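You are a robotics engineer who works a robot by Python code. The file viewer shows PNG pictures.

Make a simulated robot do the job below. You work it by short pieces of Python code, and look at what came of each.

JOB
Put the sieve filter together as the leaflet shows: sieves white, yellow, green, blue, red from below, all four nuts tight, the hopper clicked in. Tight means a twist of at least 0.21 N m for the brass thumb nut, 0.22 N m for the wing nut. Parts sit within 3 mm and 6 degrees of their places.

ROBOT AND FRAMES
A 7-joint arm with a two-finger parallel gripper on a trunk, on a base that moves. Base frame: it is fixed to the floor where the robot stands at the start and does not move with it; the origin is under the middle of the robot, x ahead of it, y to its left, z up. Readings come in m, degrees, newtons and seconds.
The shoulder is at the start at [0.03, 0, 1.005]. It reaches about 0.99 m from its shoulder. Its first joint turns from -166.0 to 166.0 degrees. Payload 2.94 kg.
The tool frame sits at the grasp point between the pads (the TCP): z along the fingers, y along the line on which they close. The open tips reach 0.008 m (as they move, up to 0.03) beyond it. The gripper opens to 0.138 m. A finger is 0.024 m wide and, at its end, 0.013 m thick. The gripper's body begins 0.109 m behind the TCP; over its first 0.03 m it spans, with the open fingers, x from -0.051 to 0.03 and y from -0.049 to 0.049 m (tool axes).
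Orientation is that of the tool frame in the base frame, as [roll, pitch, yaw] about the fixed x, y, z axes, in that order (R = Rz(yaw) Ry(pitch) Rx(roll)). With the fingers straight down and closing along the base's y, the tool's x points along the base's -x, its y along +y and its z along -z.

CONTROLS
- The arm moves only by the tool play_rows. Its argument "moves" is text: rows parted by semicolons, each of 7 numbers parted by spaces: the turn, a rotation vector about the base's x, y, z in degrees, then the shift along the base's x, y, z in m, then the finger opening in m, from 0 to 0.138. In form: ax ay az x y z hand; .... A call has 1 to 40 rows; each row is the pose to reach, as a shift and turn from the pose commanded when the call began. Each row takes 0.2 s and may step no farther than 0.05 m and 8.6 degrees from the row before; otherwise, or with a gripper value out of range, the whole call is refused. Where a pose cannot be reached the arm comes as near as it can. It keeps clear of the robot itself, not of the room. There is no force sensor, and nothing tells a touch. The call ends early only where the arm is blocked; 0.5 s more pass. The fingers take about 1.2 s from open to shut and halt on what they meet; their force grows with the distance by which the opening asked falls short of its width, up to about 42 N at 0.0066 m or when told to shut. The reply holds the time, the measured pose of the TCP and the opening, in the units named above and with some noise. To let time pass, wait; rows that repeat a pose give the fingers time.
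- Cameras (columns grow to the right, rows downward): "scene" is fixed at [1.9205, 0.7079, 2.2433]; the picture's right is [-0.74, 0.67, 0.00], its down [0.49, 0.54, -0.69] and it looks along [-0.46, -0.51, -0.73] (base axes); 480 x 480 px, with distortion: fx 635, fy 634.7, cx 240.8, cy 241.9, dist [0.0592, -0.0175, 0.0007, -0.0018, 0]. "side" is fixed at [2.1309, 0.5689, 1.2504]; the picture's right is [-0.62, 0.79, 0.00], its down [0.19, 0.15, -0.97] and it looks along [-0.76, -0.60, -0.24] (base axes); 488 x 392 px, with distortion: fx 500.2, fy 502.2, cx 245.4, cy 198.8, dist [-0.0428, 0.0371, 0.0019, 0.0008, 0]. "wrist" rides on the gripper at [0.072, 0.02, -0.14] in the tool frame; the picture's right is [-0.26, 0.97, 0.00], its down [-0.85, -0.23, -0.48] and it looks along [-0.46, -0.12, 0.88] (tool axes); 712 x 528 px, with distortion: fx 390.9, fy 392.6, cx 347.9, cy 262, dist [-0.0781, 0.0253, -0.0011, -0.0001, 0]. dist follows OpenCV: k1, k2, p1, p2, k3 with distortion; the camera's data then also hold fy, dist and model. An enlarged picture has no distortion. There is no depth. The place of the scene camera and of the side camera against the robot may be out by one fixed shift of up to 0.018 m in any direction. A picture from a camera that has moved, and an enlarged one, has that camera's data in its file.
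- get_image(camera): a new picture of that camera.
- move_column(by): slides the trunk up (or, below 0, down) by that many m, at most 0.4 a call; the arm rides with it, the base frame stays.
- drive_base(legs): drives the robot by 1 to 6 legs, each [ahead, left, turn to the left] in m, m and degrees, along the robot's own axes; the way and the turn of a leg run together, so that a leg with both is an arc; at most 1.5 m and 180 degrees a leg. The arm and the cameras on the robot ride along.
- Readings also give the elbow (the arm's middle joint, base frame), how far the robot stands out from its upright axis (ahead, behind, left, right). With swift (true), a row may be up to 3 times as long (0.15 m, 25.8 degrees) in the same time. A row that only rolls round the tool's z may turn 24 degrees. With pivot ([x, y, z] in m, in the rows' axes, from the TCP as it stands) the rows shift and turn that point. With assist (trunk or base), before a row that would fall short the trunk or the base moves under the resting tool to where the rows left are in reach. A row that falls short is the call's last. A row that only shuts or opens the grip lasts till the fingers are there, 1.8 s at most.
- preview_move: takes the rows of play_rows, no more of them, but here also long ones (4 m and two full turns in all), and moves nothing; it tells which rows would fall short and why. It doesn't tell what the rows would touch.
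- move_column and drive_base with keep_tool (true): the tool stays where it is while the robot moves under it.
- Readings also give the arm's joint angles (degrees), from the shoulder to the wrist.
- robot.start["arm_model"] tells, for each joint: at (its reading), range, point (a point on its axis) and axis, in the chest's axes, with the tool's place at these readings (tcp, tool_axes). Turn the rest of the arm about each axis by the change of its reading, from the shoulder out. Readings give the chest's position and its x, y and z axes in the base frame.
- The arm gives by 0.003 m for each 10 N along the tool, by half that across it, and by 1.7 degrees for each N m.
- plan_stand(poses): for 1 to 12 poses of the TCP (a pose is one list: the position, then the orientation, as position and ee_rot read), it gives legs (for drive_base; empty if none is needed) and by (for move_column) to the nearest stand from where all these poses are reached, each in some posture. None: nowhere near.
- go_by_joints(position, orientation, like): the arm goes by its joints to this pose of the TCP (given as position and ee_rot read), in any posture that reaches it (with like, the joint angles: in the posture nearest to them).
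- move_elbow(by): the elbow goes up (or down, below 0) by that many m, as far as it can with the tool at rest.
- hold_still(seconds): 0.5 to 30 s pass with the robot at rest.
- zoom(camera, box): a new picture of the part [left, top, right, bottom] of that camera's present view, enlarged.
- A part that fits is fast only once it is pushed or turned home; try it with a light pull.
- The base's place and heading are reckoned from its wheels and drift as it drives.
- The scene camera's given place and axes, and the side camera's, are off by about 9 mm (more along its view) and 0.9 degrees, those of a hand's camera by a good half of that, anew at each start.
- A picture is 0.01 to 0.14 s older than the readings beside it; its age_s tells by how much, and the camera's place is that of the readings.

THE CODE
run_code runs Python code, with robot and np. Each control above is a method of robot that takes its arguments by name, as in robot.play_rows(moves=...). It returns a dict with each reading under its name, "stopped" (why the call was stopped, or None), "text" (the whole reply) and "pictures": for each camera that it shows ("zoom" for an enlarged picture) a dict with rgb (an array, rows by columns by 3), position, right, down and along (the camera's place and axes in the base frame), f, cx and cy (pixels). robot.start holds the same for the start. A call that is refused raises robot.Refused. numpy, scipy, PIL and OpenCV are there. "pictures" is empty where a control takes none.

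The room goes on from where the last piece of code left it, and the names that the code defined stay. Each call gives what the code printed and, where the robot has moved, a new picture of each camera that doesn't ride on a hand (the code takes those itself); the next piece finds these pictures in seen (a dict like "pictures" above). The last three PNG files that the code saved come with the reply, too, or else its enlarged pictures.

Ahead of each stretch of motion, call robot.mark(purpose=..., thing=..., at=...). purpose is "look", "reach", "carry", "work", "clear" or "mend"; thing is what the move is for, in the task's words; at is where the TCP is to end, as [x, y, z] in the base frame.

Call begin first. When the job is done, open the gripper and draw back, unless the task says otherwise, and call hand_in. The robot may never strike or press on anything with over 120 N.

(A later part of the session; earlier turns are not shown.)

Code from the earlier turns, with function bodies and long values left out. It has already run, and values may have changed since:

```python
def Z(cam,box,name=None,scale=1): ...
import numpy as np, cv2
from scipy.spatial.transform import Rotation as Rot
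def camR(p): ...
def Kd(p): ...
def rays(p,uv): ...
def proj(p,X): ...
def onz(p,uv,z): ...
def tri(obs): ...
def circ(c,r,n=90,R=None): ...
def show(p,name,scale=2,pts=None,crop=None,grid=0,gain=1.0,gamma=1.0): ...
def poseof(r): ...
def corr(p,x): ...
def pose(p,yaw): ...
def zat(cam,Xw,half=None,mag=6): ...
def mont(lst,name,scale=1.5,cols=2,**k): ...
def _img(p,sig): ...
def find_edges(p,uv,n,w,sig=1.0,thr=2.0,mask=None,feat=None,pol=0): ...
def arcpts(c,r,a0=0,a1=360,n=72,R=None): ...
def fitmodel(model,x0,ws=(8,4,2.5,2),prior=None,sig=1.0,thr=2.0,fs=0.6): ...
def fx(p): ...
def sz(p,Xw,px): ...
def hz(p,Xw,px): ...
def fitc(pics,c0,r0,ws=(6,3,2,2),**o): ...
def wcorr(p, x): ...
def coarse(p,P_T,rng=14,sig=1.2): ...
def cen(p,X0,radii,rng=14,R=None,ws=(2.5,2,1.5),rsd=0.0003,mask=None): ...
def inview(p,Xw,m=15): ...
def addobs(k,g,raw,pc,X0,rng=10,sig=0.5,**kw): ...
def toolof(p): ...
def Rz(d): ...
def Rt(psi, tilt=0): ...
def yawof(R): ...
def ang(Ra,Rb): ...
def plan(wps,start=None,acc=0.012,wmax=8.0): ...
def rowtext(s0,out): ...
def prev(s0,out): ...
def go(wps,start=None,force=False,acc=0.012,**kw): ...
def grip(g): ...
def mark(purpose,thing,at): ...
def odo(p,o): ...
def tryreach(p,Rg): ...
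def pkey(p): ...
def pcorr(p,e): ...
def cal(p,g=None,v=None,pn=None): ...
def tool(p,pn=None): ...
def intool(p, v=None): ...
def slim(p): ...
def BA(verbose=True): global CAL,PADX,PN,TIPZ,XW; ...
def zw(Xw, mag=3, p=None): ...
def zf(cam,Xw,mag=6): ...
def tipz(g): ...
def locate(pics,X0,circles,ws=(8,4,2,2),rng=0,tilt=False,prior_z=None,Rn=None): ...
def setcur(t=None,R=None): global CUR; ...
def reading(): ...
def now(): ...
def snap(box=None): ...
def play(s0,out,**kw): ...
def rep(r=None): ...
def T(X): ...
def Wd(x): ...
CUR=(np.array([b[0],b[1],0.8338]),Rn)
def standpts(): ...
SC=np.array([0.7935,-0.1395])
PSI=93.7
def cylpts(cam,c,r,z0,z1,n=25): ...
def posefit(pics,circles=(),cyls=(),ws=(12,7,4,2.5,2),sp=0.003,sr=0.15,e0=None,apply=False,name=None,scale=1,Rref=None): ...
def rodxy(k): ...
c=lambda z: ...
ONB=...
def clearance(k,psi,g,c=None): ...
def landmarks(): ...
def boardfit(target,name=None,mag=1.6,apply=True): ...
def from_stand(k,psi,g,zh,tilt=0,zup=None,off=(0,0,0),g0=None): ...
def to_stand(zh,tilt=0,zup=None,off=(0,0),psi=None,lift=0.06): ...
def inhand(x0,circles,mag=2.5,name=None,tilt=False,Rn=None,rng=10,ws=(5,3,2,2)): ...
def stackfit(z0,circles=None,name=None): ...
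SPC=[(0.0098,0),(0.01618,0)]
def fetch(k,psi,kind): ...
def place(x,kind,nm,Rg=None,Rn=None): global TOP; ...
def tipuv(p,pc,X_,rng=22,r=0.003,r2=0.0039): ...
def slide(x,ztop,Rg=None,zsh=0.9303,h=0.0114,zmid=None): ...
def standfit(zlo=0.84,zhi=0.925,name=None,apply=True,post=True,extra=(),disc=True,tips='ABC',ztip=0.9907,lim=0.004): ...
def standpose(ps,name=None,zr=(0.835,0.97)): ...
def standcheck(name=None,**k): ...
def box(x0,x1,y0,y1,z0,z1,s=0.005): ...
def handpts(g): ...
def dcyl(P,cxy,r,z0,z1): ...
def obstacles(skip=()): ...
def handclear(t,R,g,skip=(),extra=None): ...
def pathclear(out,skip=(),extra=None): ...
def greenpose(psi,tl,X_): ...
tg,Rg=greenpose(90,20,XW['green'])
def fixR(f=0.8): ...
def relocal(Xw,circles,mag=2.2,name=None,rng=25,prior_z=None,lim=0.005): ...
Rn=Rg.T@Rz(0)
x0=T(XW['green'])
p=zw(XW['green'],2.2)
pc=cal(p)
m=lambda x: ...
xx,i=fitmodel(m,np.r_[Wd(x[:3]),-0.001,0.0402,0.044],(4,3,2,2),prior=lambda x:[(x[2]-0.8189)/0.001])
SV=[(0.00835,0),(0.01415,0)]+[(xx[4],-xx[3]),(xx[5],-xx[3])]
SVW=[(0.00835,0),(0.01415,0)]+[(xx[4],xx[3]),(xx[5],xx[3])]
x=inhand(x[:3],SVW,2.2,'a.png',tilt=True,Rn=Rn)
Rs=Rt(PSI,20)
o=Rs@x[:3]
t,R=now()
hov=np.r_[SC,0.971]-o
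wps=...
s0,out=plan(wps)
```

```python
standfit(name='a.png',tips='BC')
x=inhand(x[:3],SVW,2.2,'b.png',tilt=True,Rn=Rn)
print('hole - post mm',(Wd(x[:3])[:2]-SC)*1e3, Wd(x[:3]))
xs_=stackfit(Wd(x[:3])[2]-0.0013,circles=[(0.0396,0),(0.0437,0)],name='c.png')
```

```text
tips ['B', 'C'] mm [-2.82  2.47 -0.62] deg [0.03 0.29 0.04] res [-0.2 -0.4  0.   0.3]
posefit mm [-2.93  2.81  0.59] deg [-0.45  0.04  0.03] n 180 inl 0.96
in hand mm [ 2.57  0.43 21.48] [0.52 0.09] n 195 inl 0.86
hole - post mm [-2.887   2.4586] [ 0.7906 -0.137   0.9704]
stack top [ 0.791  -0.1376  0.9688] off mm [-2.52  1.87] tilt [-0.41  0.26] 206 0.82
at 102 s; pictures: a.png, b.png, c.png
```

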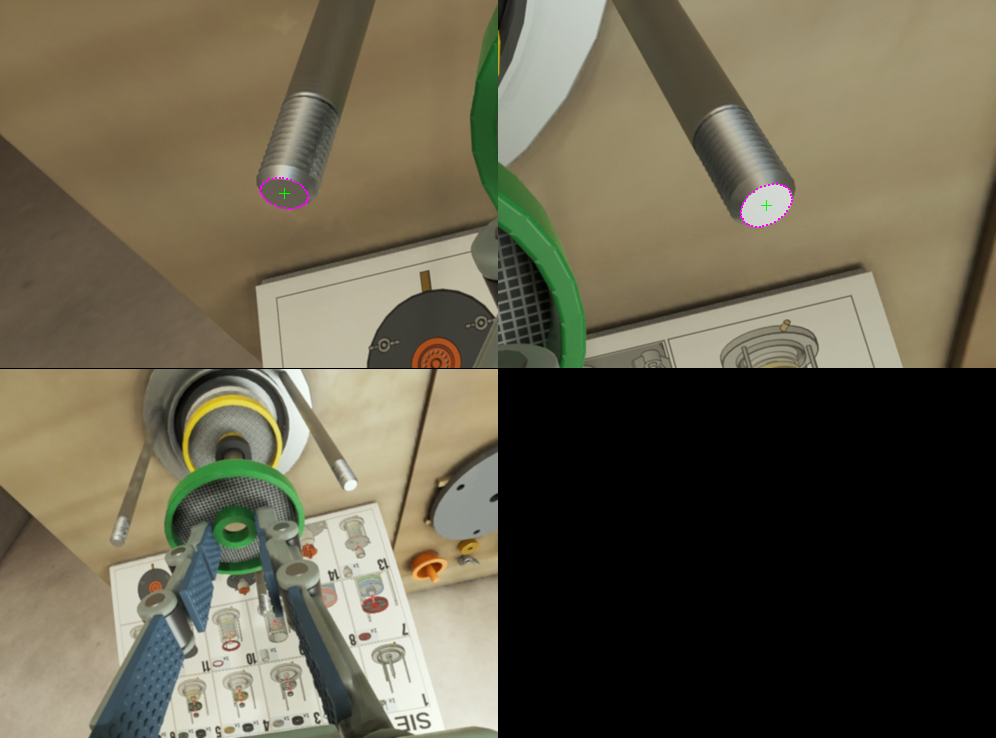

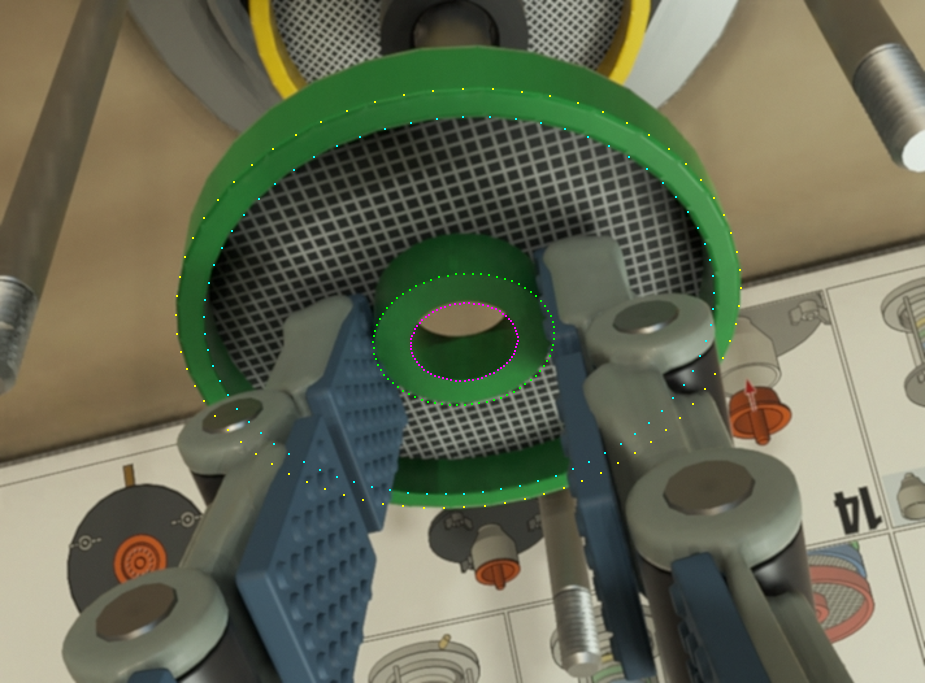

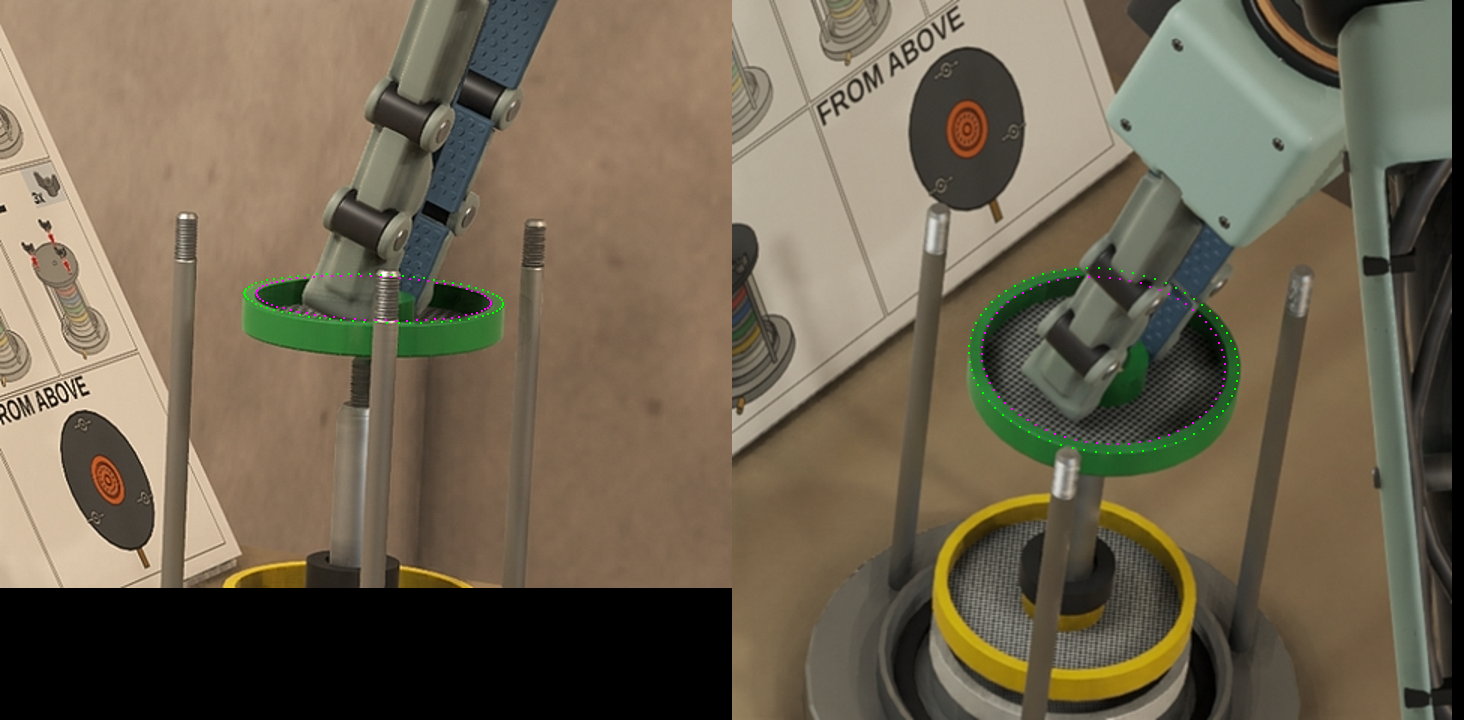

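```python
setcur(CUR[0]+[0,-0.0005,0])
go(slide(x,0.8885,Rg=Rs,h=0.013))
x2=inhand(x[:3],SVW,2.2,None,tilt=True,Rn=Rn)
assert np.linalg.norm(x2[:3]-x[:3])<0.003
xs_=stackfit(0.8875,circles=[(0.0396,0),(0.0437,0)],name='c.png')
assert abs(xs_[2]-0.8875)<0.003
mark('clear','green sieve',CUR[0])
grip(0.040)
x3=inhand(x[:3],SVW,2.2,'a.png',tilt=True,Rn=Rn)
TOP=0.8875
```

```text
t 103.9 cmd [ 0.7923 -0.1344  0.9096] yaw 93.7 | read-cmd mm [-0.4  2.7  3.1] deg [-0.07 -0.27  0.1 ] gap 0.028 q [42.0, 34.3, -21.0, 111.2, 53.2, 33.5, -91.0] chest 1.1445
in hand mm [ 2.6   0.4  21.26] [0.73 0.35] n 141 inl 0.72
stack top [ 0.7935 -0.1392  0.8876] off mm [0.   0.28] tilt [-0.42  0.5 ] 200 0.83
t 104.5 cmd [ 0.7923 -0.1344  0.9096] yaw 93.7 | read-cmd mm [-0.4  2.8  2.8] deg [-0.08 -0.25  0.08] gap 0.0403 q [42.0, 34.3, -21.0, 111.3, 53.3, 33.4, -91.1] chest 1.1444
in hand mm [ 2.4   0.37 21.17] [0.14 0.42] n 150 inl 0.75
at 105 s; pictures: scene, side, c.png, a.png
```

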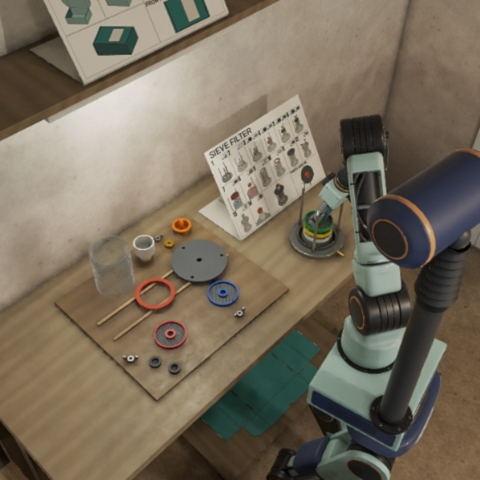

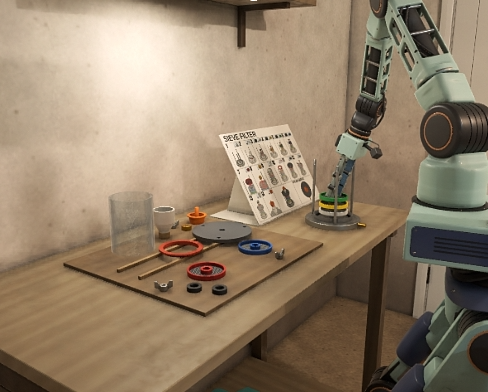

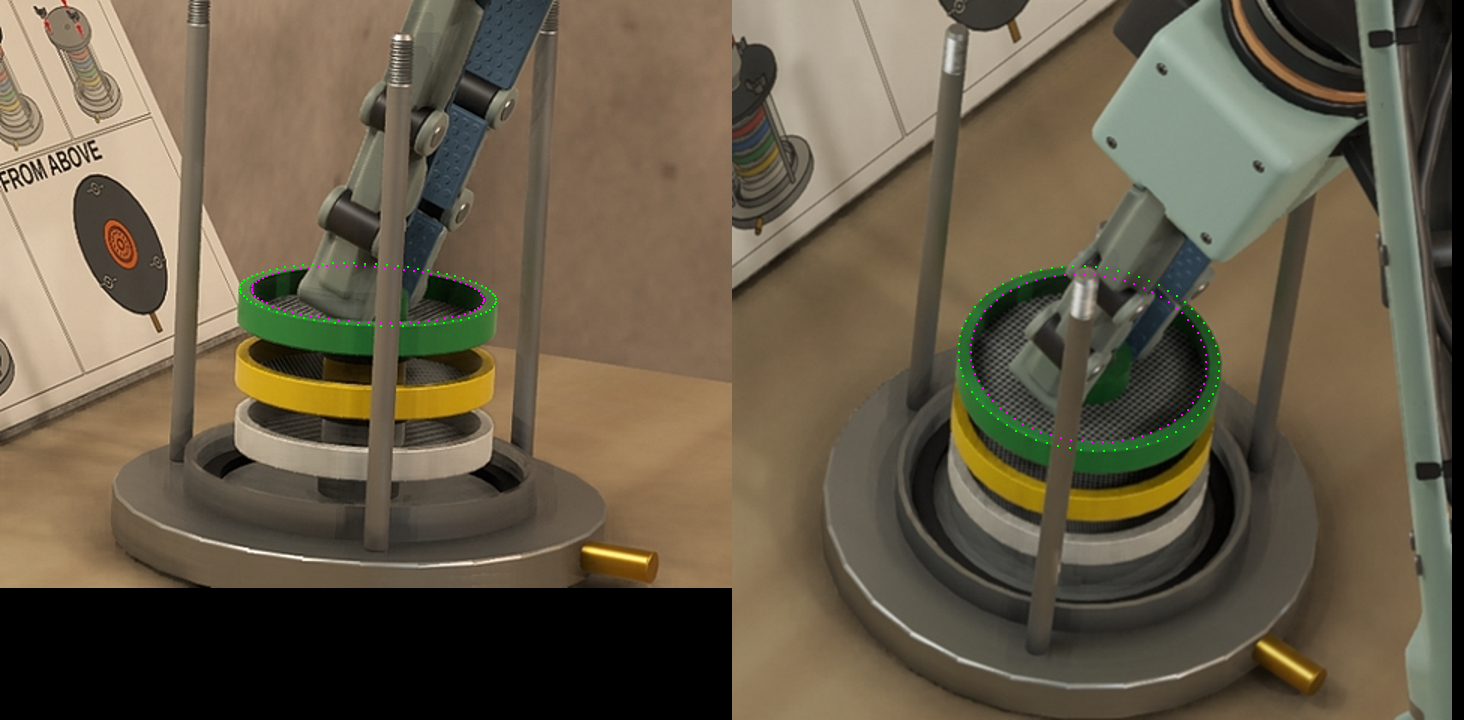

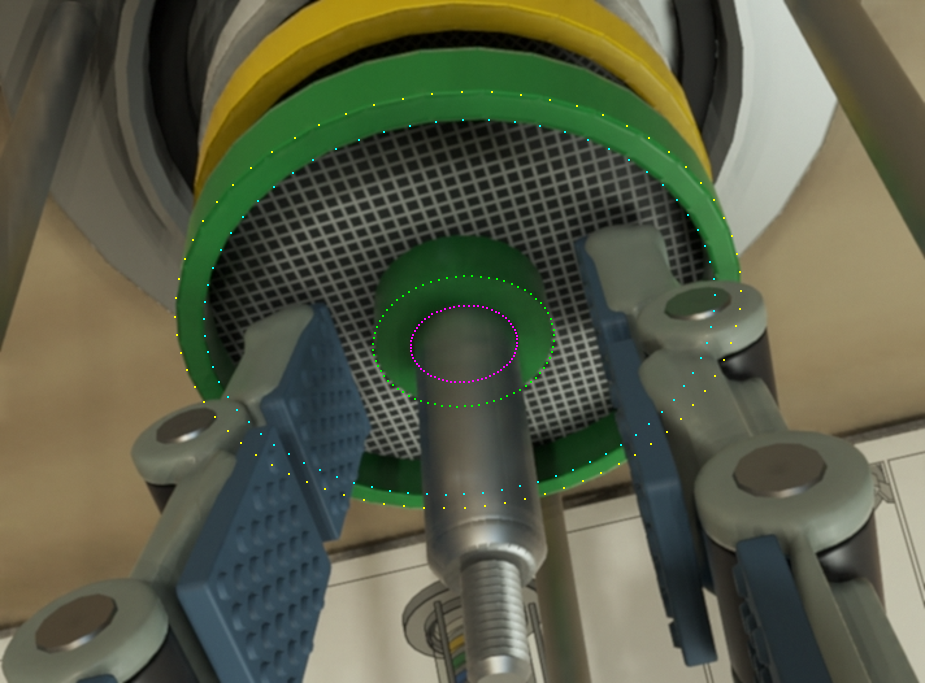

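```python
TOP=0.8885
RIM=[(0.0396,0),(0.0437,0)]
def fetch(k,psi,kind):
    nm=k+' sieve' if kind=='sv' else 'spacer'
    g0,g1,zg,zin,circs,mag=(0.102,0.084,0.8358,0.0162,SV,2) if kind=='sv' else (0.048,0.028,0.8395,0.0225,SPC,4)
    mark('reach',nm,[XW[k][0],XW[k][1],zg])
    wps=from_stand(k,psi,g0,zg+0.06); s0,out=plan(wps); pcl=pathclear(out,skip=[k]); print(pcl); assert pcl[0]>0.005
    go(wps)
    t0=CUR[0].copy(); X_=boardfit(k,None,mag=1.6 if kind=='sv' else 2)
    assert np.linalg.norm(X_-XW[k])<0.003 and np.abs(CUR[0]-t0).max()<0.005 and abs(CUR[0][2]-t0[2])<0.0025
    stackfit(TOP-0.001,RIM)
    go([dict(p=[X_[0],X_[1],zg+0.025],R=Rt(psi),v=0.03,b=0.01),dict(p=[X_[0],X_[1],zg],v=0.014)])
    r=grip(g1); assert abs(r['finger_gap']-g1-0.004)<0.002
    x=inhand([0,0,zin],circs,mag,None,tilt=(kind=='sv')); assert np.linalg.norm(x[:3]-[0,0,zin])<0.004
    ONB.discard(k)
    mark('carry',nm,[SC[0],SC[1],TOP+0.035])
    go(to_stand(0.985 if kind=='sv' else 0.992,zup=1.04,off=np.array([0.0015,-0.001])))
    standfit(name='a.png')
    x=inhand(x[:3],circs,mag,'b.png',tilt=(kind=='sv'))
    print('hole - post mm',(Wd(x[:3])[:2]-SC)*1e3)
    return x
def place(x,kind,nm):
    global TOP
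    zt=TOP+(0.022 if kind=='sv' else 0.010)
    circs,mag=(SV,2) if kind=='sv' else (SPC,4)
    go(slide(x,zt-0.0002,h=0.013 if kind=='sv' else 0.010))
    x2=inhand(x[:3],circs,mag,None,tilt=(kind=='sv')); assert np.linalg.norm(x2[:3]-x[:3])<0.003
    assert abs(reading()[0][2]-CUR[0][2]-0.001)<0.004
    mark('clear',nm,CUR[0])
    grip(0.100 if kind=='sv' else 0.046)
    x3=inhand(x[:3],circs,mag,'a.png',tilt=(kind=='sv'))
    show(zf('side',c(zt),6),'c.png',1.5)
    if kind=='sv': TOP=zt
x=fetch('sp2',108,'sp')
```

```text
(0.0109, 'finger-', 'rodB', 0)
t 109.6 cmd [ 1.4125 -0.0604  0.8995] yaw 108.0 | read-cmd mm [0.6 1.7 1.5] deg [-0.02 -0.28 -0.16] gap 0.048 q [-38.4, 34.3, -15.5, 108.3, 14.1, 39.0, 12.2] chest 1.1449
posefit mm [ 2.91 -0.53  0.15] deg [-0.12 -0.34 -0.05] n 653 inl 0.92
sp2 at [ 1.4125 -0.0604  0.8167] moved mm [-0.01 -0.06  0.  ] [0.0098 0.0161] 1.0
stack top [ 0.7927 -0.139   0.8879] off mm [-0.82  0.46] tilt [-0.29 -0.37] 166 0.84
t 111.1 cmd [ 1.4125 -0.0604  0.8395] yaw 108.0 | read-cmd mm [-2.6  2.1  1.3] deg [ 0.27  0.07 -0.09] gap 0.048 q [-36.0, 41.5, -12.8, 108.3, 16.1, 32.2, 10.3] chest 1.1449
t 112.2 cmd [ 1.4125 -0.0604  0.8395] yaw 108.0 | read-cmd mm [-2.6  2.1  1.3] deg [ 0.27  0.06 -0.1 ] gap 0.0312 q [-35.9, 41.5, -12.8, 108.3, 16.2, 32.2, 10.2] chest 1.1449
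in hand mm [-0.59  0.08 22.5 ] [] n 131 inl 0.93
t 117.0 cmd [ 0.795  -0.1405  0.992 ] yaw 93.7 | read-cmd mm [-1.8  1.4  1. ] deg [ 0.35 -0.04  0.15] gap 0.0312 q [27.9, 35.9, -32.6, 91.6, 21.4, 59.1, -55.0] chest 1.1445
tips ['A', 'B', 'C'] mm [-2.56  0.57  0.19] deg [ 0.32 -0.07  0.05] res [-0.2  0.3  0.1 -0.5 -0.   0.2]
posefit mm [-2.79  0.79  2.36] deg [-0.11 -0.4   0.07] n 294 inl 0.96
in hand mm [-0.76  0.02 22.82] [] n 111 inl 0.94
hole - post mm [-0.9677 -1.0892]
at 117 s; pictures: scene, side, a.png, b.png
```

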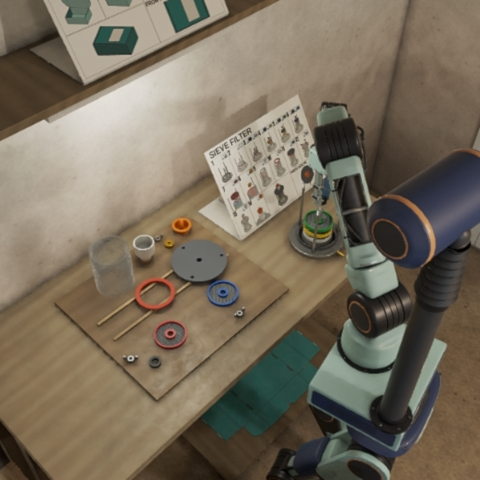

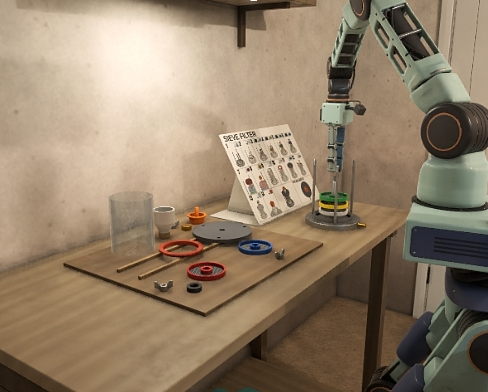

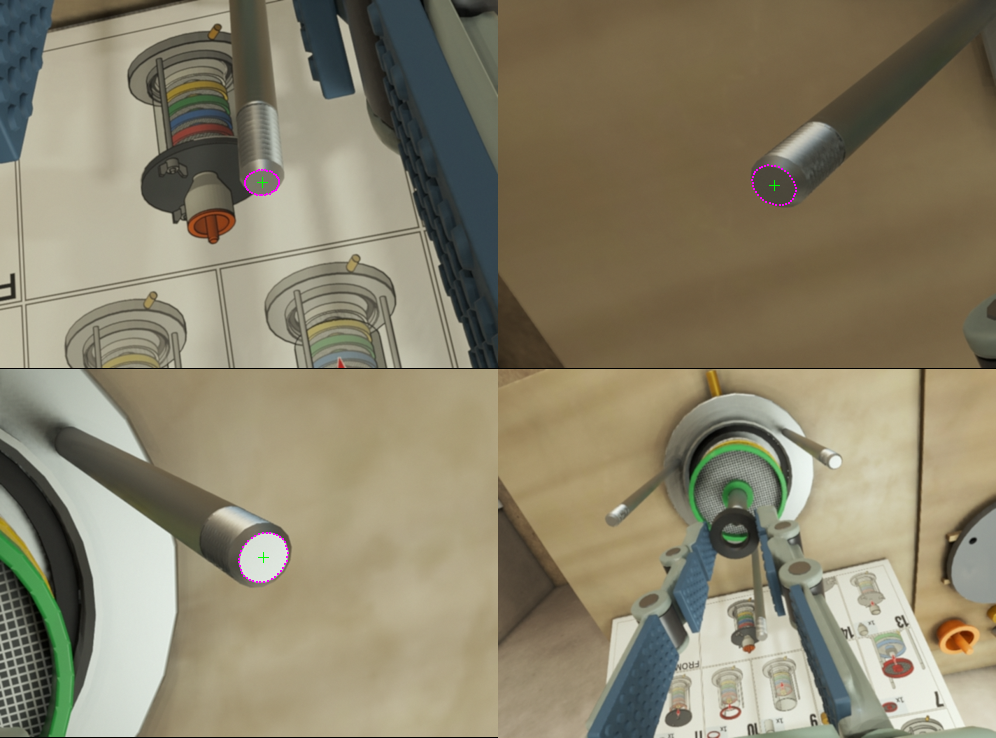

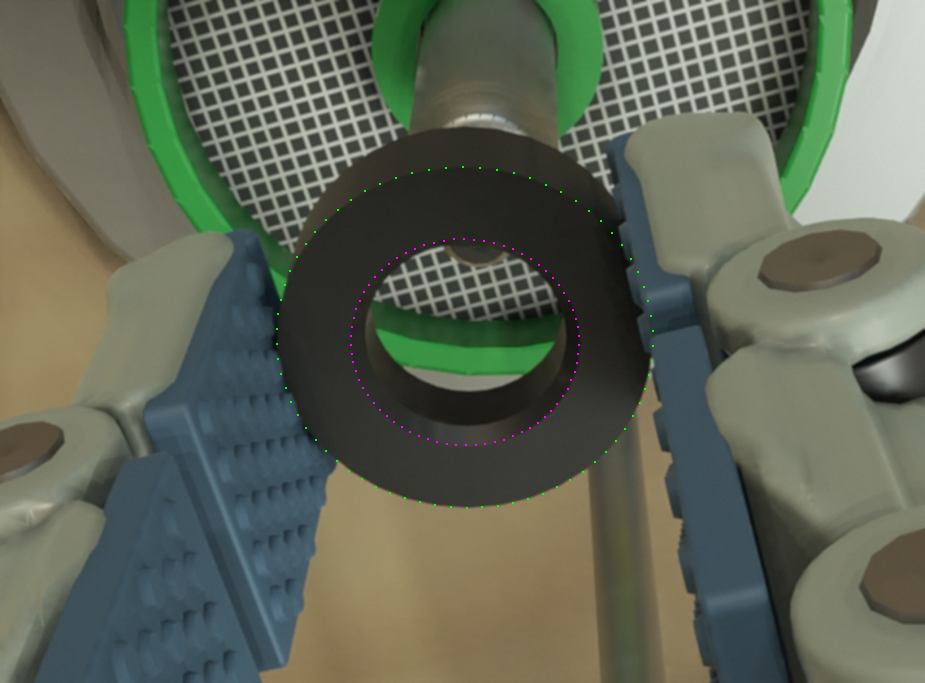

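```python
place(x,'sp','spacer')
print([(psi,float(clearance('blue',psi,0.102)[0])) for psi in range(70,150,10)])
x=fetch('blue',98,'sv')
```

```text
t 118.9 cmd [ 0.7931 -0.1386  0.9211] yaw 93.7 | read-cmd mm [0.6 1.2 2.1] deg [-0.07  0.21  0.21] gap 0.0312 q [29.3, 41.6, -30.3, 95.2, 25.7, 50.0, -58.3] chest 1.1445
in hand mm [-0.74  0.04 22.82] [] n 107 inl 0.87
t 119.7 cmd [ 0.7931 -0.1386  0.9211] yaw 93.7 | read-cmd mm [0.5 1.3 1.9] deg [-0.07  0.23  0.21] gap 0.0455 q [29.3, 41.6, -30.3, 95.3, 25.7, 50.0, -58.2] chest 1.1445
in hand mm [-1.13  0.04 24.2 ] [] n 104 inl 0.92
[(70, 0.0414), (80, 0.0503), (90, 0.0411), (100, 0.032), (110, 0.0218), (120, 0.011), (130, 0.0013), (140, -0.0063)]
(0.0177, 'finger-', 'rodB', 0)
t 123.4 cmd [ 1.1582 -0.1629  0.8958] yaw 98.0 | read-cmd mm [1.6 2.1 1. ] deg [-0.19 -0.08 -0.15] gap 0.1025 q [-11.6, 34.8, -24.6, 111.2, 22.5, 38.5, -19.1] chest 1.1446
posefit mm [ 0.97 -0.33 -0.41] deg [-0.29 -0.26 -0.15] n 900 inl 0.94
blue at [ 1.1582 -0.1629  0.8189] moved mm [ 0.01 -0.07  0.  ] [0.0084 0.0142] 1.0
stack top [ 0.792  -0.1396  0.8871] off mm [-1.5  -0.13] tilt [ 0.74 -0.48] 135 0.73
t 124.7 cmd [ 1.1582 -0.1629  0.8358] yaw 98.0 | read-cmd mm [0.9 1.5 1.9] deg [-0.    0.18  0.27] gap 0.1025 q [-8.2, 42.0, -20.2, 110.6, 25.6, 31.9, -21.9] chest 1.1446
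t 125.6 cmd [ 1.1582 -0.1629  0.8358] yaw 98.0 | read-cmd mm [0.6 2.4 2.6] deg [0.09 0.14 0.21] gap 0.0876 q [-8.1, 41.9, -20.2, 110.8, 25.6, 31.8, -22.0] chest 1.1446
in hand mm [ 0.97  0.41 14.97] [ 0.11 -0.53] n 217 inl 0.90
t 129.5 cmd [ 0.795  -0.1405  0.985 ] yaw 93.7 | read-cmd mm [-0.1  1.4  2.3] deg [-0.08  0.14  0.15] gap 0.0876 q [27.1, 36.4, -33.3, 92.6, 22.5, 57.8, -55.6] chest 1.1457
tips ['A', 'B', 'C'] mm [-0.78  0.53  0.6 ] deg [-0.06  0.1  -0.03] res [-0.5 -0.1 -0.1 -0.5  0.4  0.5]
posefit mm [-0.91  0.7   2.64] deg [-0.4  -0.19 -0.03] n 301 inl 0.95
in hand mm [ 0.91  0.43 14.94] [-0.12 -0.12] n 241 inl 0.91
hole - post mm [1.0701 0.4454]
at 129 s; pictures: scene, side, c.png, a.png, b.png
```

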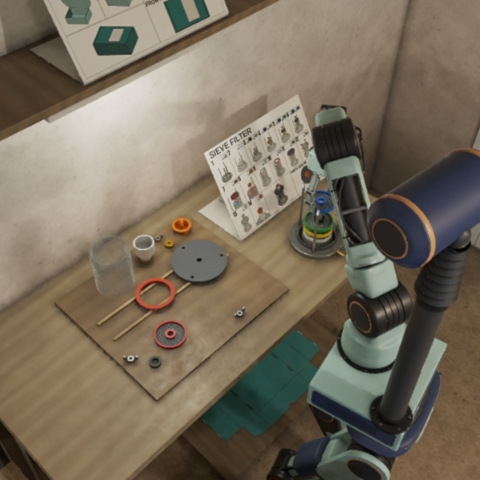

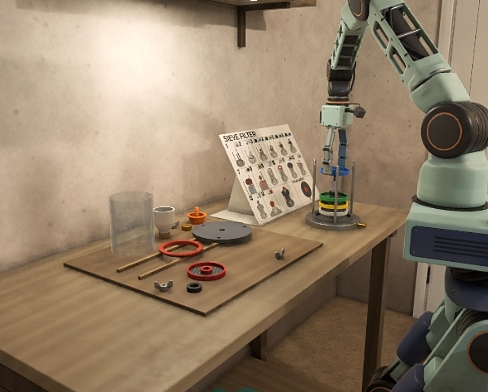

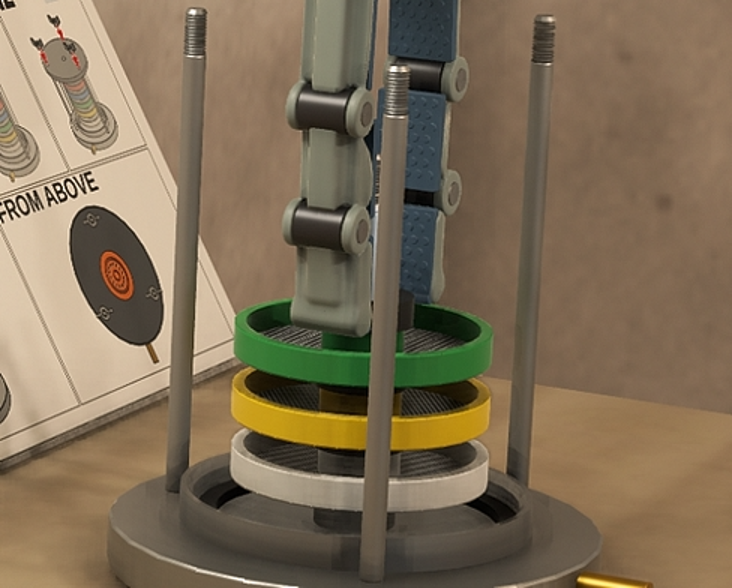

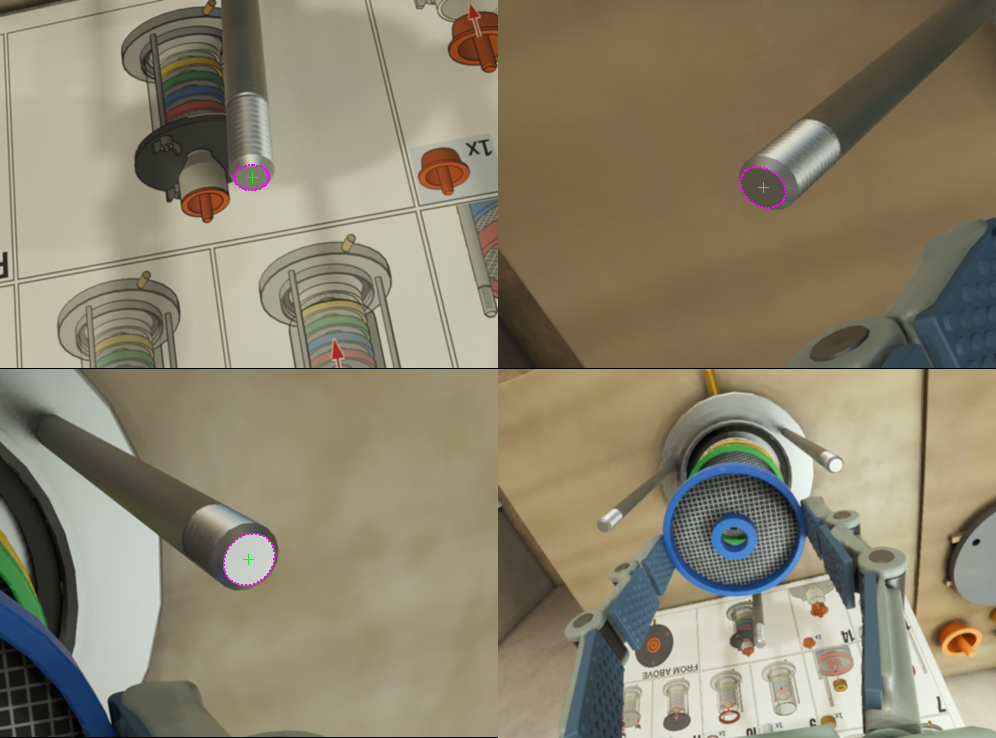

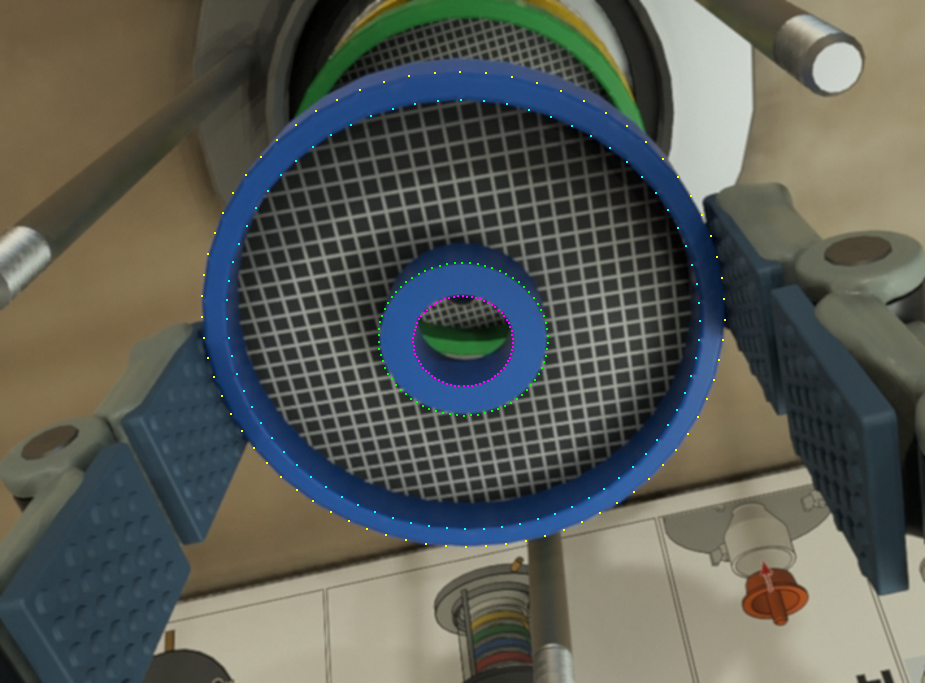

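```python
SV=[(r*1.011,dz) for r,dz in SV]
x=inhand([0,0,0.0166],SV,2,None,tilt=True)
place(x,'sv','blue sieve')
print([(psi,float(clearance('sp1',psi,0.048)[0])) for psi in range(70,150,10)])
x=fetch('sp1',105,'sp')
```

```text
in hand mm [ 0.15  0.16 16.57] [-0.18 -0.09] n 230 inl 0.93
t 131.2 cmd [ 0.7931 -0.1395  0.9269] yaw 93.7 | read-cmd mm [-0.4  1.4  0.5] deg [0.11 0.24 0.19] gap 0.0876 q [29.3, 41.3, -30.3, 94.7, 25.1, 51.0, -57.7] chest 1.1457
in hand mm [ 0.19  0.19 16.38] [-0.1   0.16] n 209 inl 0.79
t 132.0 cmd [ 0.7931 -0.1395  0.9269] yaw 93.7 | read-cmd mm [-0.4  1.5  0.4] deg [0.09 0.25 0.18] gap 0.0999 q [29.3, 41.3, -30.3, 94.7, 25.2, 50.9, -57.7] chest 1.1457
in hand mm [ 0.14  0.18 16.23] [-0.08 -0.07] n 207 inl 0.86
[(70, 0.0047), (80, 0.0085), (90, 0.0073), (100, 0.007), (110, 0.0088), (120, 0.0092), (130, 0.0074), (140, 0.0069)]
(0.0148, 'finger-', 'rodB', 0)
t 137.1 cmd [ 1.4387 -0.1084  0.8995] yaw 105.0 | read-cmd mm [-1.6  1.9  2.5] deg [-0.11  0.35 -0.07] gap 0.0477 q [-37.7, 40.9, -17.8, 96.3, 16.0, 45.4, 13.4] chest 1.1456
posefit mm [ 1.35 -0.4   0.07] deg [-0.11  0.19 -0.04] n 519 inl 0.94
sp1 at [ 1.4387 -0.1084  0.8167] moved mm [ 0.04 -0.02  0.  ] [0.0098 0.0161] 1.0
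stack top [ 0.7928 -0.139   0.9097] off mm [-0.72  0.51] tilt [-0.25  0.4 ] 215 0.92
t 138.5 cmd [ 1.4387 -0.1084  0.8395] yaw 105.0 | read-cmd mm [-2.2  1.7  0.8] deg [0.19 0.05 0.38] gap 0.0477 q [-35.5, 47.4, -15.1, 96.1, 17.9, 39.2, 11.5] chest 1.1456
t 139.6 cmd [ 1.4387 -0.1084  0.8395] yaw 105.0 | read-cmd mm [-2.3  1.8  0.9] deg [0.18 0.04 0.37] gap 0.0319 q [-35.5, 47.3, -15.1, 96.1, 17.9, 39.2, 11.5] chest 1.1456
in hand mm [ 0.14  0.08 22.24] [] n 130 inl 0.95
t 144.6 cmd [ 0.795  -0.1405  0.992 ] yaw 93.7 | read-cmd mm [-1.2  2.6  1.2] deg [0.18 0.12 0.42] gap 0.0319 q [28.0, 35.7, -32.3, 92.0, 21.2, 58.6, -55.1] chest 1.1453
tips ['A', 'B', 'C'] mm [-1.87  1.28 -0.38] deg [0.17 0.07 0.23] res [-0.5  0.1  0.  -0.7  0.3  0.5]
posefit mm [-2.17  1.55  1.87] deg [-0.23 -0.33  0.23] n 291 inl 0.96
in hand mm [ 0.02  0.06 22.43] [] n 109 inl 0.93
hole - post mm [-0.3287  0.3531]
at 145 s; pictures: scene, side, c.png, a.png, b.png
```

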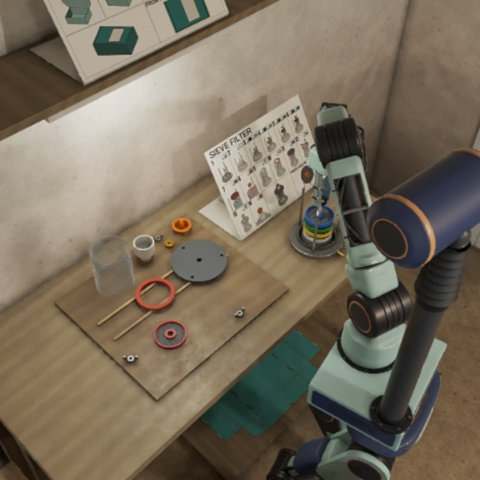

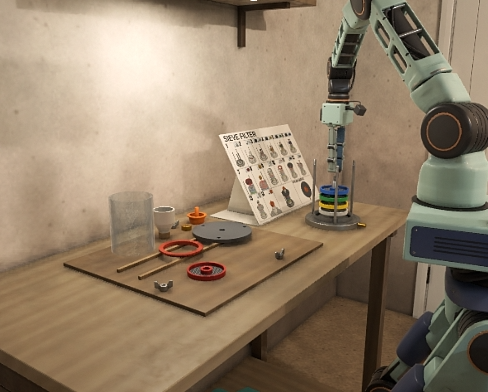

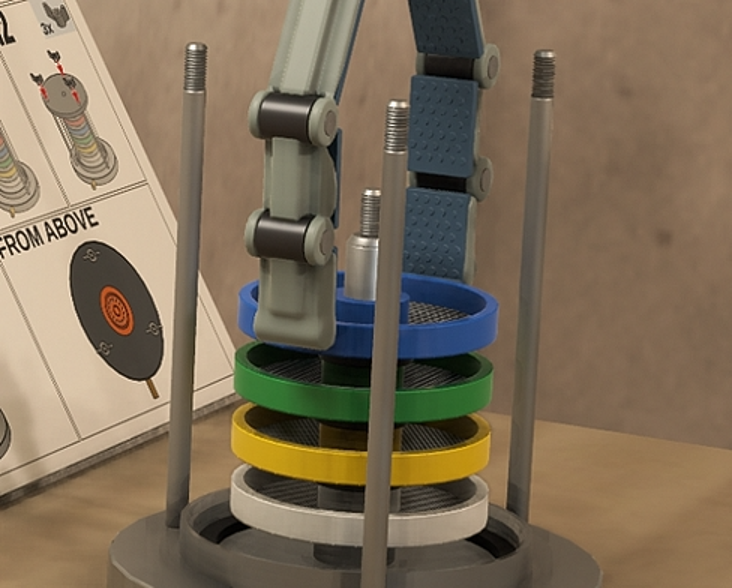

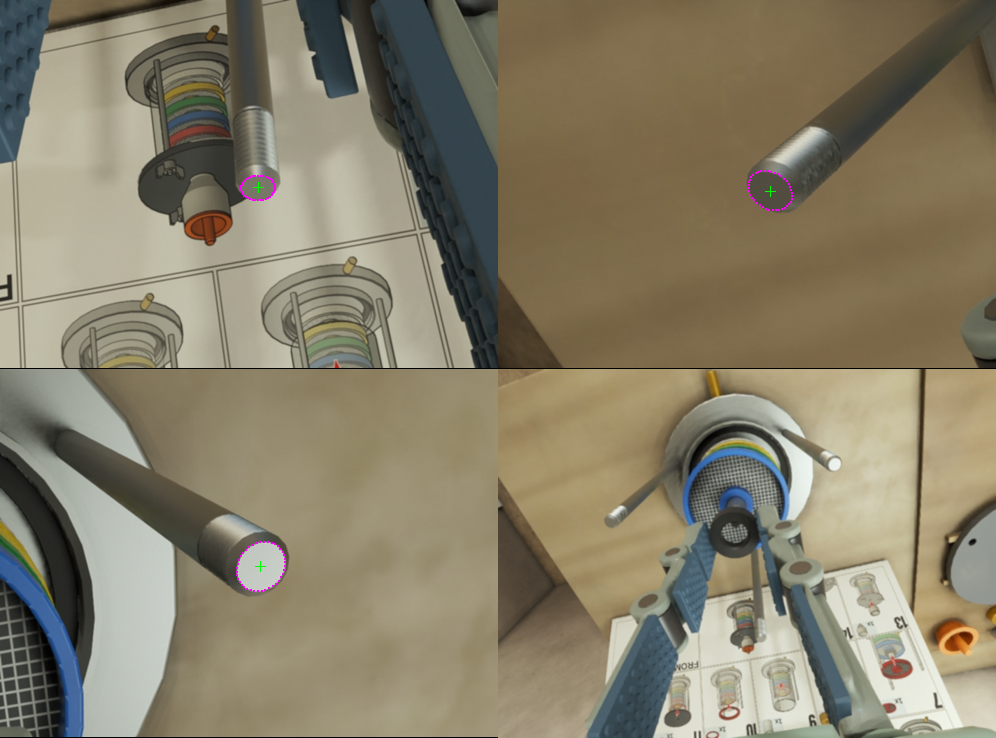

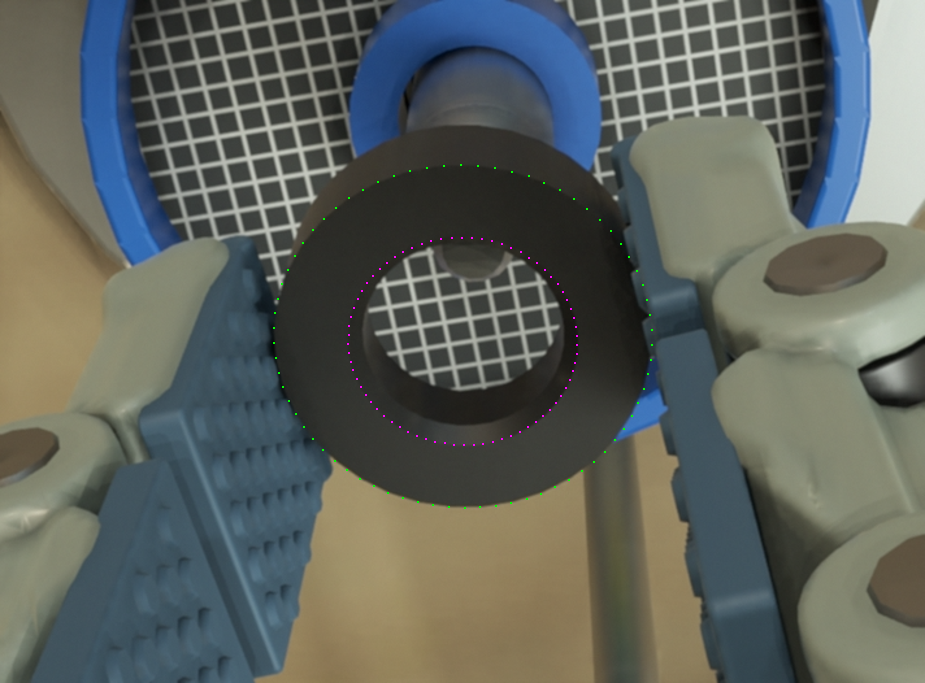

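```python
place(x,'sp','spacer')
print([(psi,float(clearance('red',psi,0.102)[0])) for psi in range(70,150,10)])
x=fetch('red',108,'sv')
```

```text
t 146.6 cmd [ 0.7932 -0.1394  0.9427] yaw 93.7 | read-cmd mm [ 0.2  1.6 -0.3] deg [ 0.27  0.04 -0.11] gap 0.0319 q [28.5, 40.0, -31.4, 94.0, 24.5, 53.2, -56.8] chest 1.1452
in hand mm [-0.    0.01 22.68] [] n 97 inl 0.87
t 147.4 cmd [ 0.7932 -0.1394  0.9427] yaw 93.7 | read-cmd mm [ 0.1  1.6 -0.3] deg [ 0.26  0.03 -0.12] gap 0.0465 q [28.6, 40.0, -31.4, 93.9, 24.5, 53.2, -56.8] chest 1.1452
in hand mm [-0.21  0.02 24.41] [] n 103 inl 0.88
[(70, 0.0388), (80, 0.0388), (90, 0.0396), (100, 0.0383), (110, 0.0407), (120, 0.0341), (130, 0.0268), (140, 0.0225)]
(0.0184, 'finger-', 'rodB', 0)
t 151.9 cmd [ 1.3569 -0.1498  0.8958] yaw 108.0 | read-cmd mm [1.8 0.4 2.1] deg [-0.07  0.   -0.06] gap 0.1025 q [-28.3, 40.0, -18.3, 99.0, 16.9, 43.7, -0.6] chest 1.1447
posefit mm [ 2.45 -2.09  0.1 ] deg [ 0.02 -0.02 -0.03] n 696 inl 0.92
red at [ 1.357  -0.1498  0.8189] moved mm [ 0.03 -0.06  0.  ] [0.0084 0.0142] 1.0
stack top [ 0.7922 -0.139   0.9094] off mm [-1.33  0.51] tilt [-0.17 -0.03] 201 0.83
t 153.4 cmd [ 1.357  -0.1498  0.8358] yaw 108.0 | read-cmd mm [-0.3  2.4  0.3] deg [ 0.01 -0.02 -0.04] gap 0.1025 q [-27.0, 46.4, -16.6, 99.6, 20.1, 37.0, -3.2] chest 1.1447
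t 154.0 cmd [ 1.357  -0.1498  0.8358] yaw 108.0 | read-cmd mm [-0.4  2.4  0.3] deg [ 0.01 -0.01 -0.05] gap 0.087 q [-27.0, 46.4, -16.6, 99.6, 20.1, 37.0, -3.2] chest 1.1446
in hand mm [-0.23  0.13 15.99] [ 0.45 -0.45] n 211 inl 0.93
t 158.6 cmd [ 0.795  -0.1405  0.985 ] yaw 93.7 | read-cmd mm [-0.9  3.5 -0.5] deg [ 0.15 -0.01 -0.07] gap 0.087 q [27.6, 36.5, -33.2, 92.4, 22.4, 58.0, -55.6] chest 1.1451
tips ['A', 'B', 'C'] mm [-0.75  1.89 -1.24] deg [1.01 0.33 1.06] res [ 36.7  -9.3 -18.8 -13.8  -9.3  18.7]
Traceback (most recent call last):
  File "code61", line 4, in <module>
    x=fetch('red',108,'sv')
  File "code58", line 19, in fetch
    standfit(name='a.png')
    ~~~~~~~~^^^^^^^^^^^^^^
  File "code48", line 17, in standfit
    assert np.abs(s.fun[:2*len(ob)]).max()<3 and np.abs(e[:3]).max()<lim,'bad fit'
           ^^^^^^^^^^^^^^^^^^^^^^^^^^^^^^^^^^^^^^^^^^^^^^^^^^^^^^^^^^^^^
AssertionError: bad fit
at 159 s; pictures: scene, side, c.png, a.png
```

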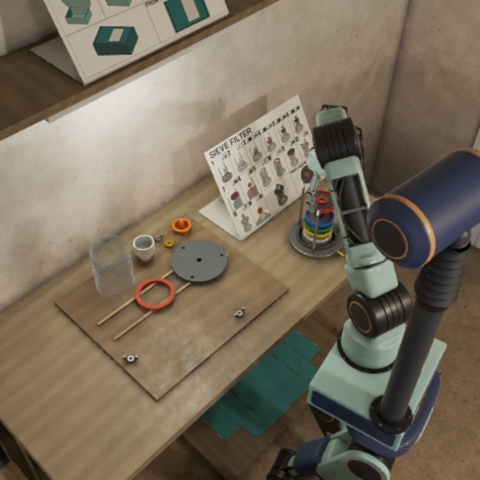

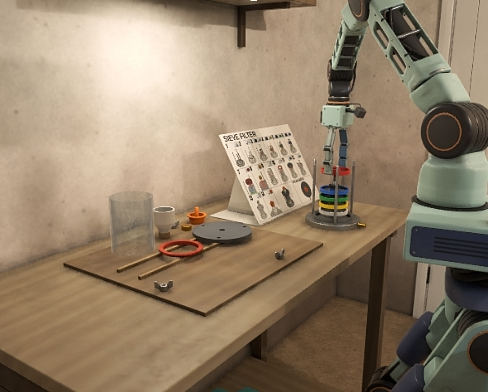

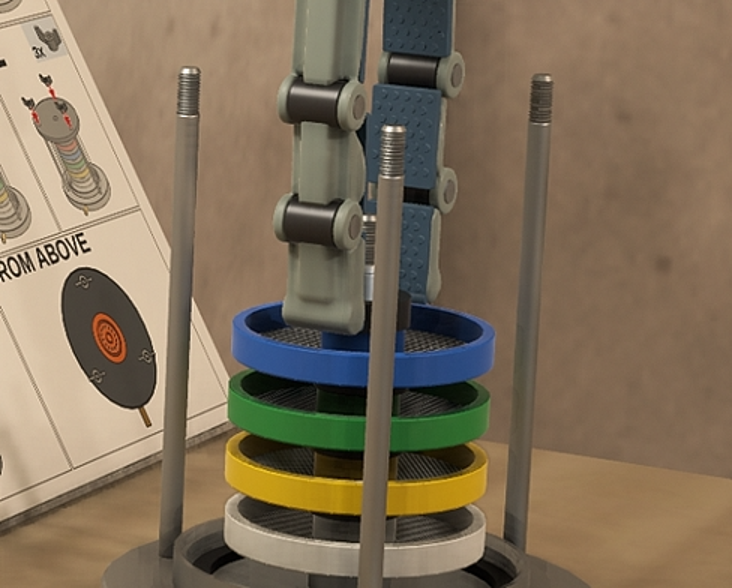

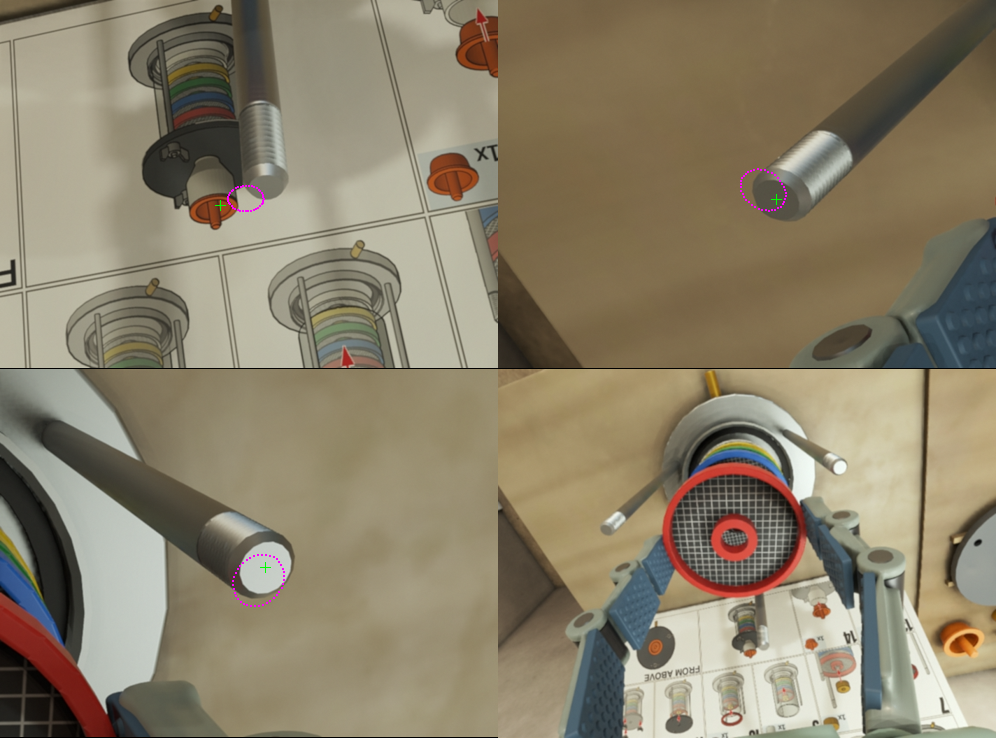

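```python
standfit(name='b.png',tips='BC')
x=inhand([0,0,0.016],SV,2,None,tilt=True)
print('hole - post mm',(Wd(x[:3])[:2]-SC)*1e3)
xs_=stackfit(Wd(x[:3])[2]-0.0013,circles=RIM)
assert np.linalg.norm(xs_[:2]-[0,0.0005]-Wd(x[:3])[:2])<0.0016
place(x,'sv','red sieve')
```

```text
tips ['B', 'C'] mm [-2.57  1.94 -0.39] deg [ 0.15 -0.06 -0.25] res [-0.3 -0.8  0.2  0.7]
posefit mm [-2.84  2.15  0.92] deg [-0.28 -0.37 -0.26] n 288 inl 0.97
in hand mm [-0.04  0.15 15.52] [-0.03 -0.03] n 235 inl 0.96
hole - post mm [-0.9083  0.9513]
stack top [ 0.7927 -0.1382  0.9689] off mm [-0.79  1.3 ] tilt [-0.09  0.3 ] 182 0.79
t 159.9 cmd [ 0.7932 -0.1394  0.9478] yaw 93.7 | read-cmd mm [0.2 0.8 1.1] deg [0.18 0.02 0.4 ] gap 0.087 q [28.8, 39.5, -31.2, 93.8, 24.0, 53.6, -57.0] chest 1.1451
in hand mm [-0.03  0.14 15.5 ] [0.03 0.1 ] n 225 inl 0.97
t 160.7 cmd [ 0.7932 -0.1394  0.9478] yaw 93.7 | read-cmd mm [0.2 0.8 1.3] deg [0.16 0.03 0.4 ] gap 0.1005 q [28.7, 39.5, -31.2, 93.8, 24.0, 53.6, -57.0] chest 1.1451
in hand mm [-0.01  0.14 15.99] [ 0.16 -0.25] n 231 inl 0.97
at 161 s; pictures: scene, side, b.png, a.png, c.png
```

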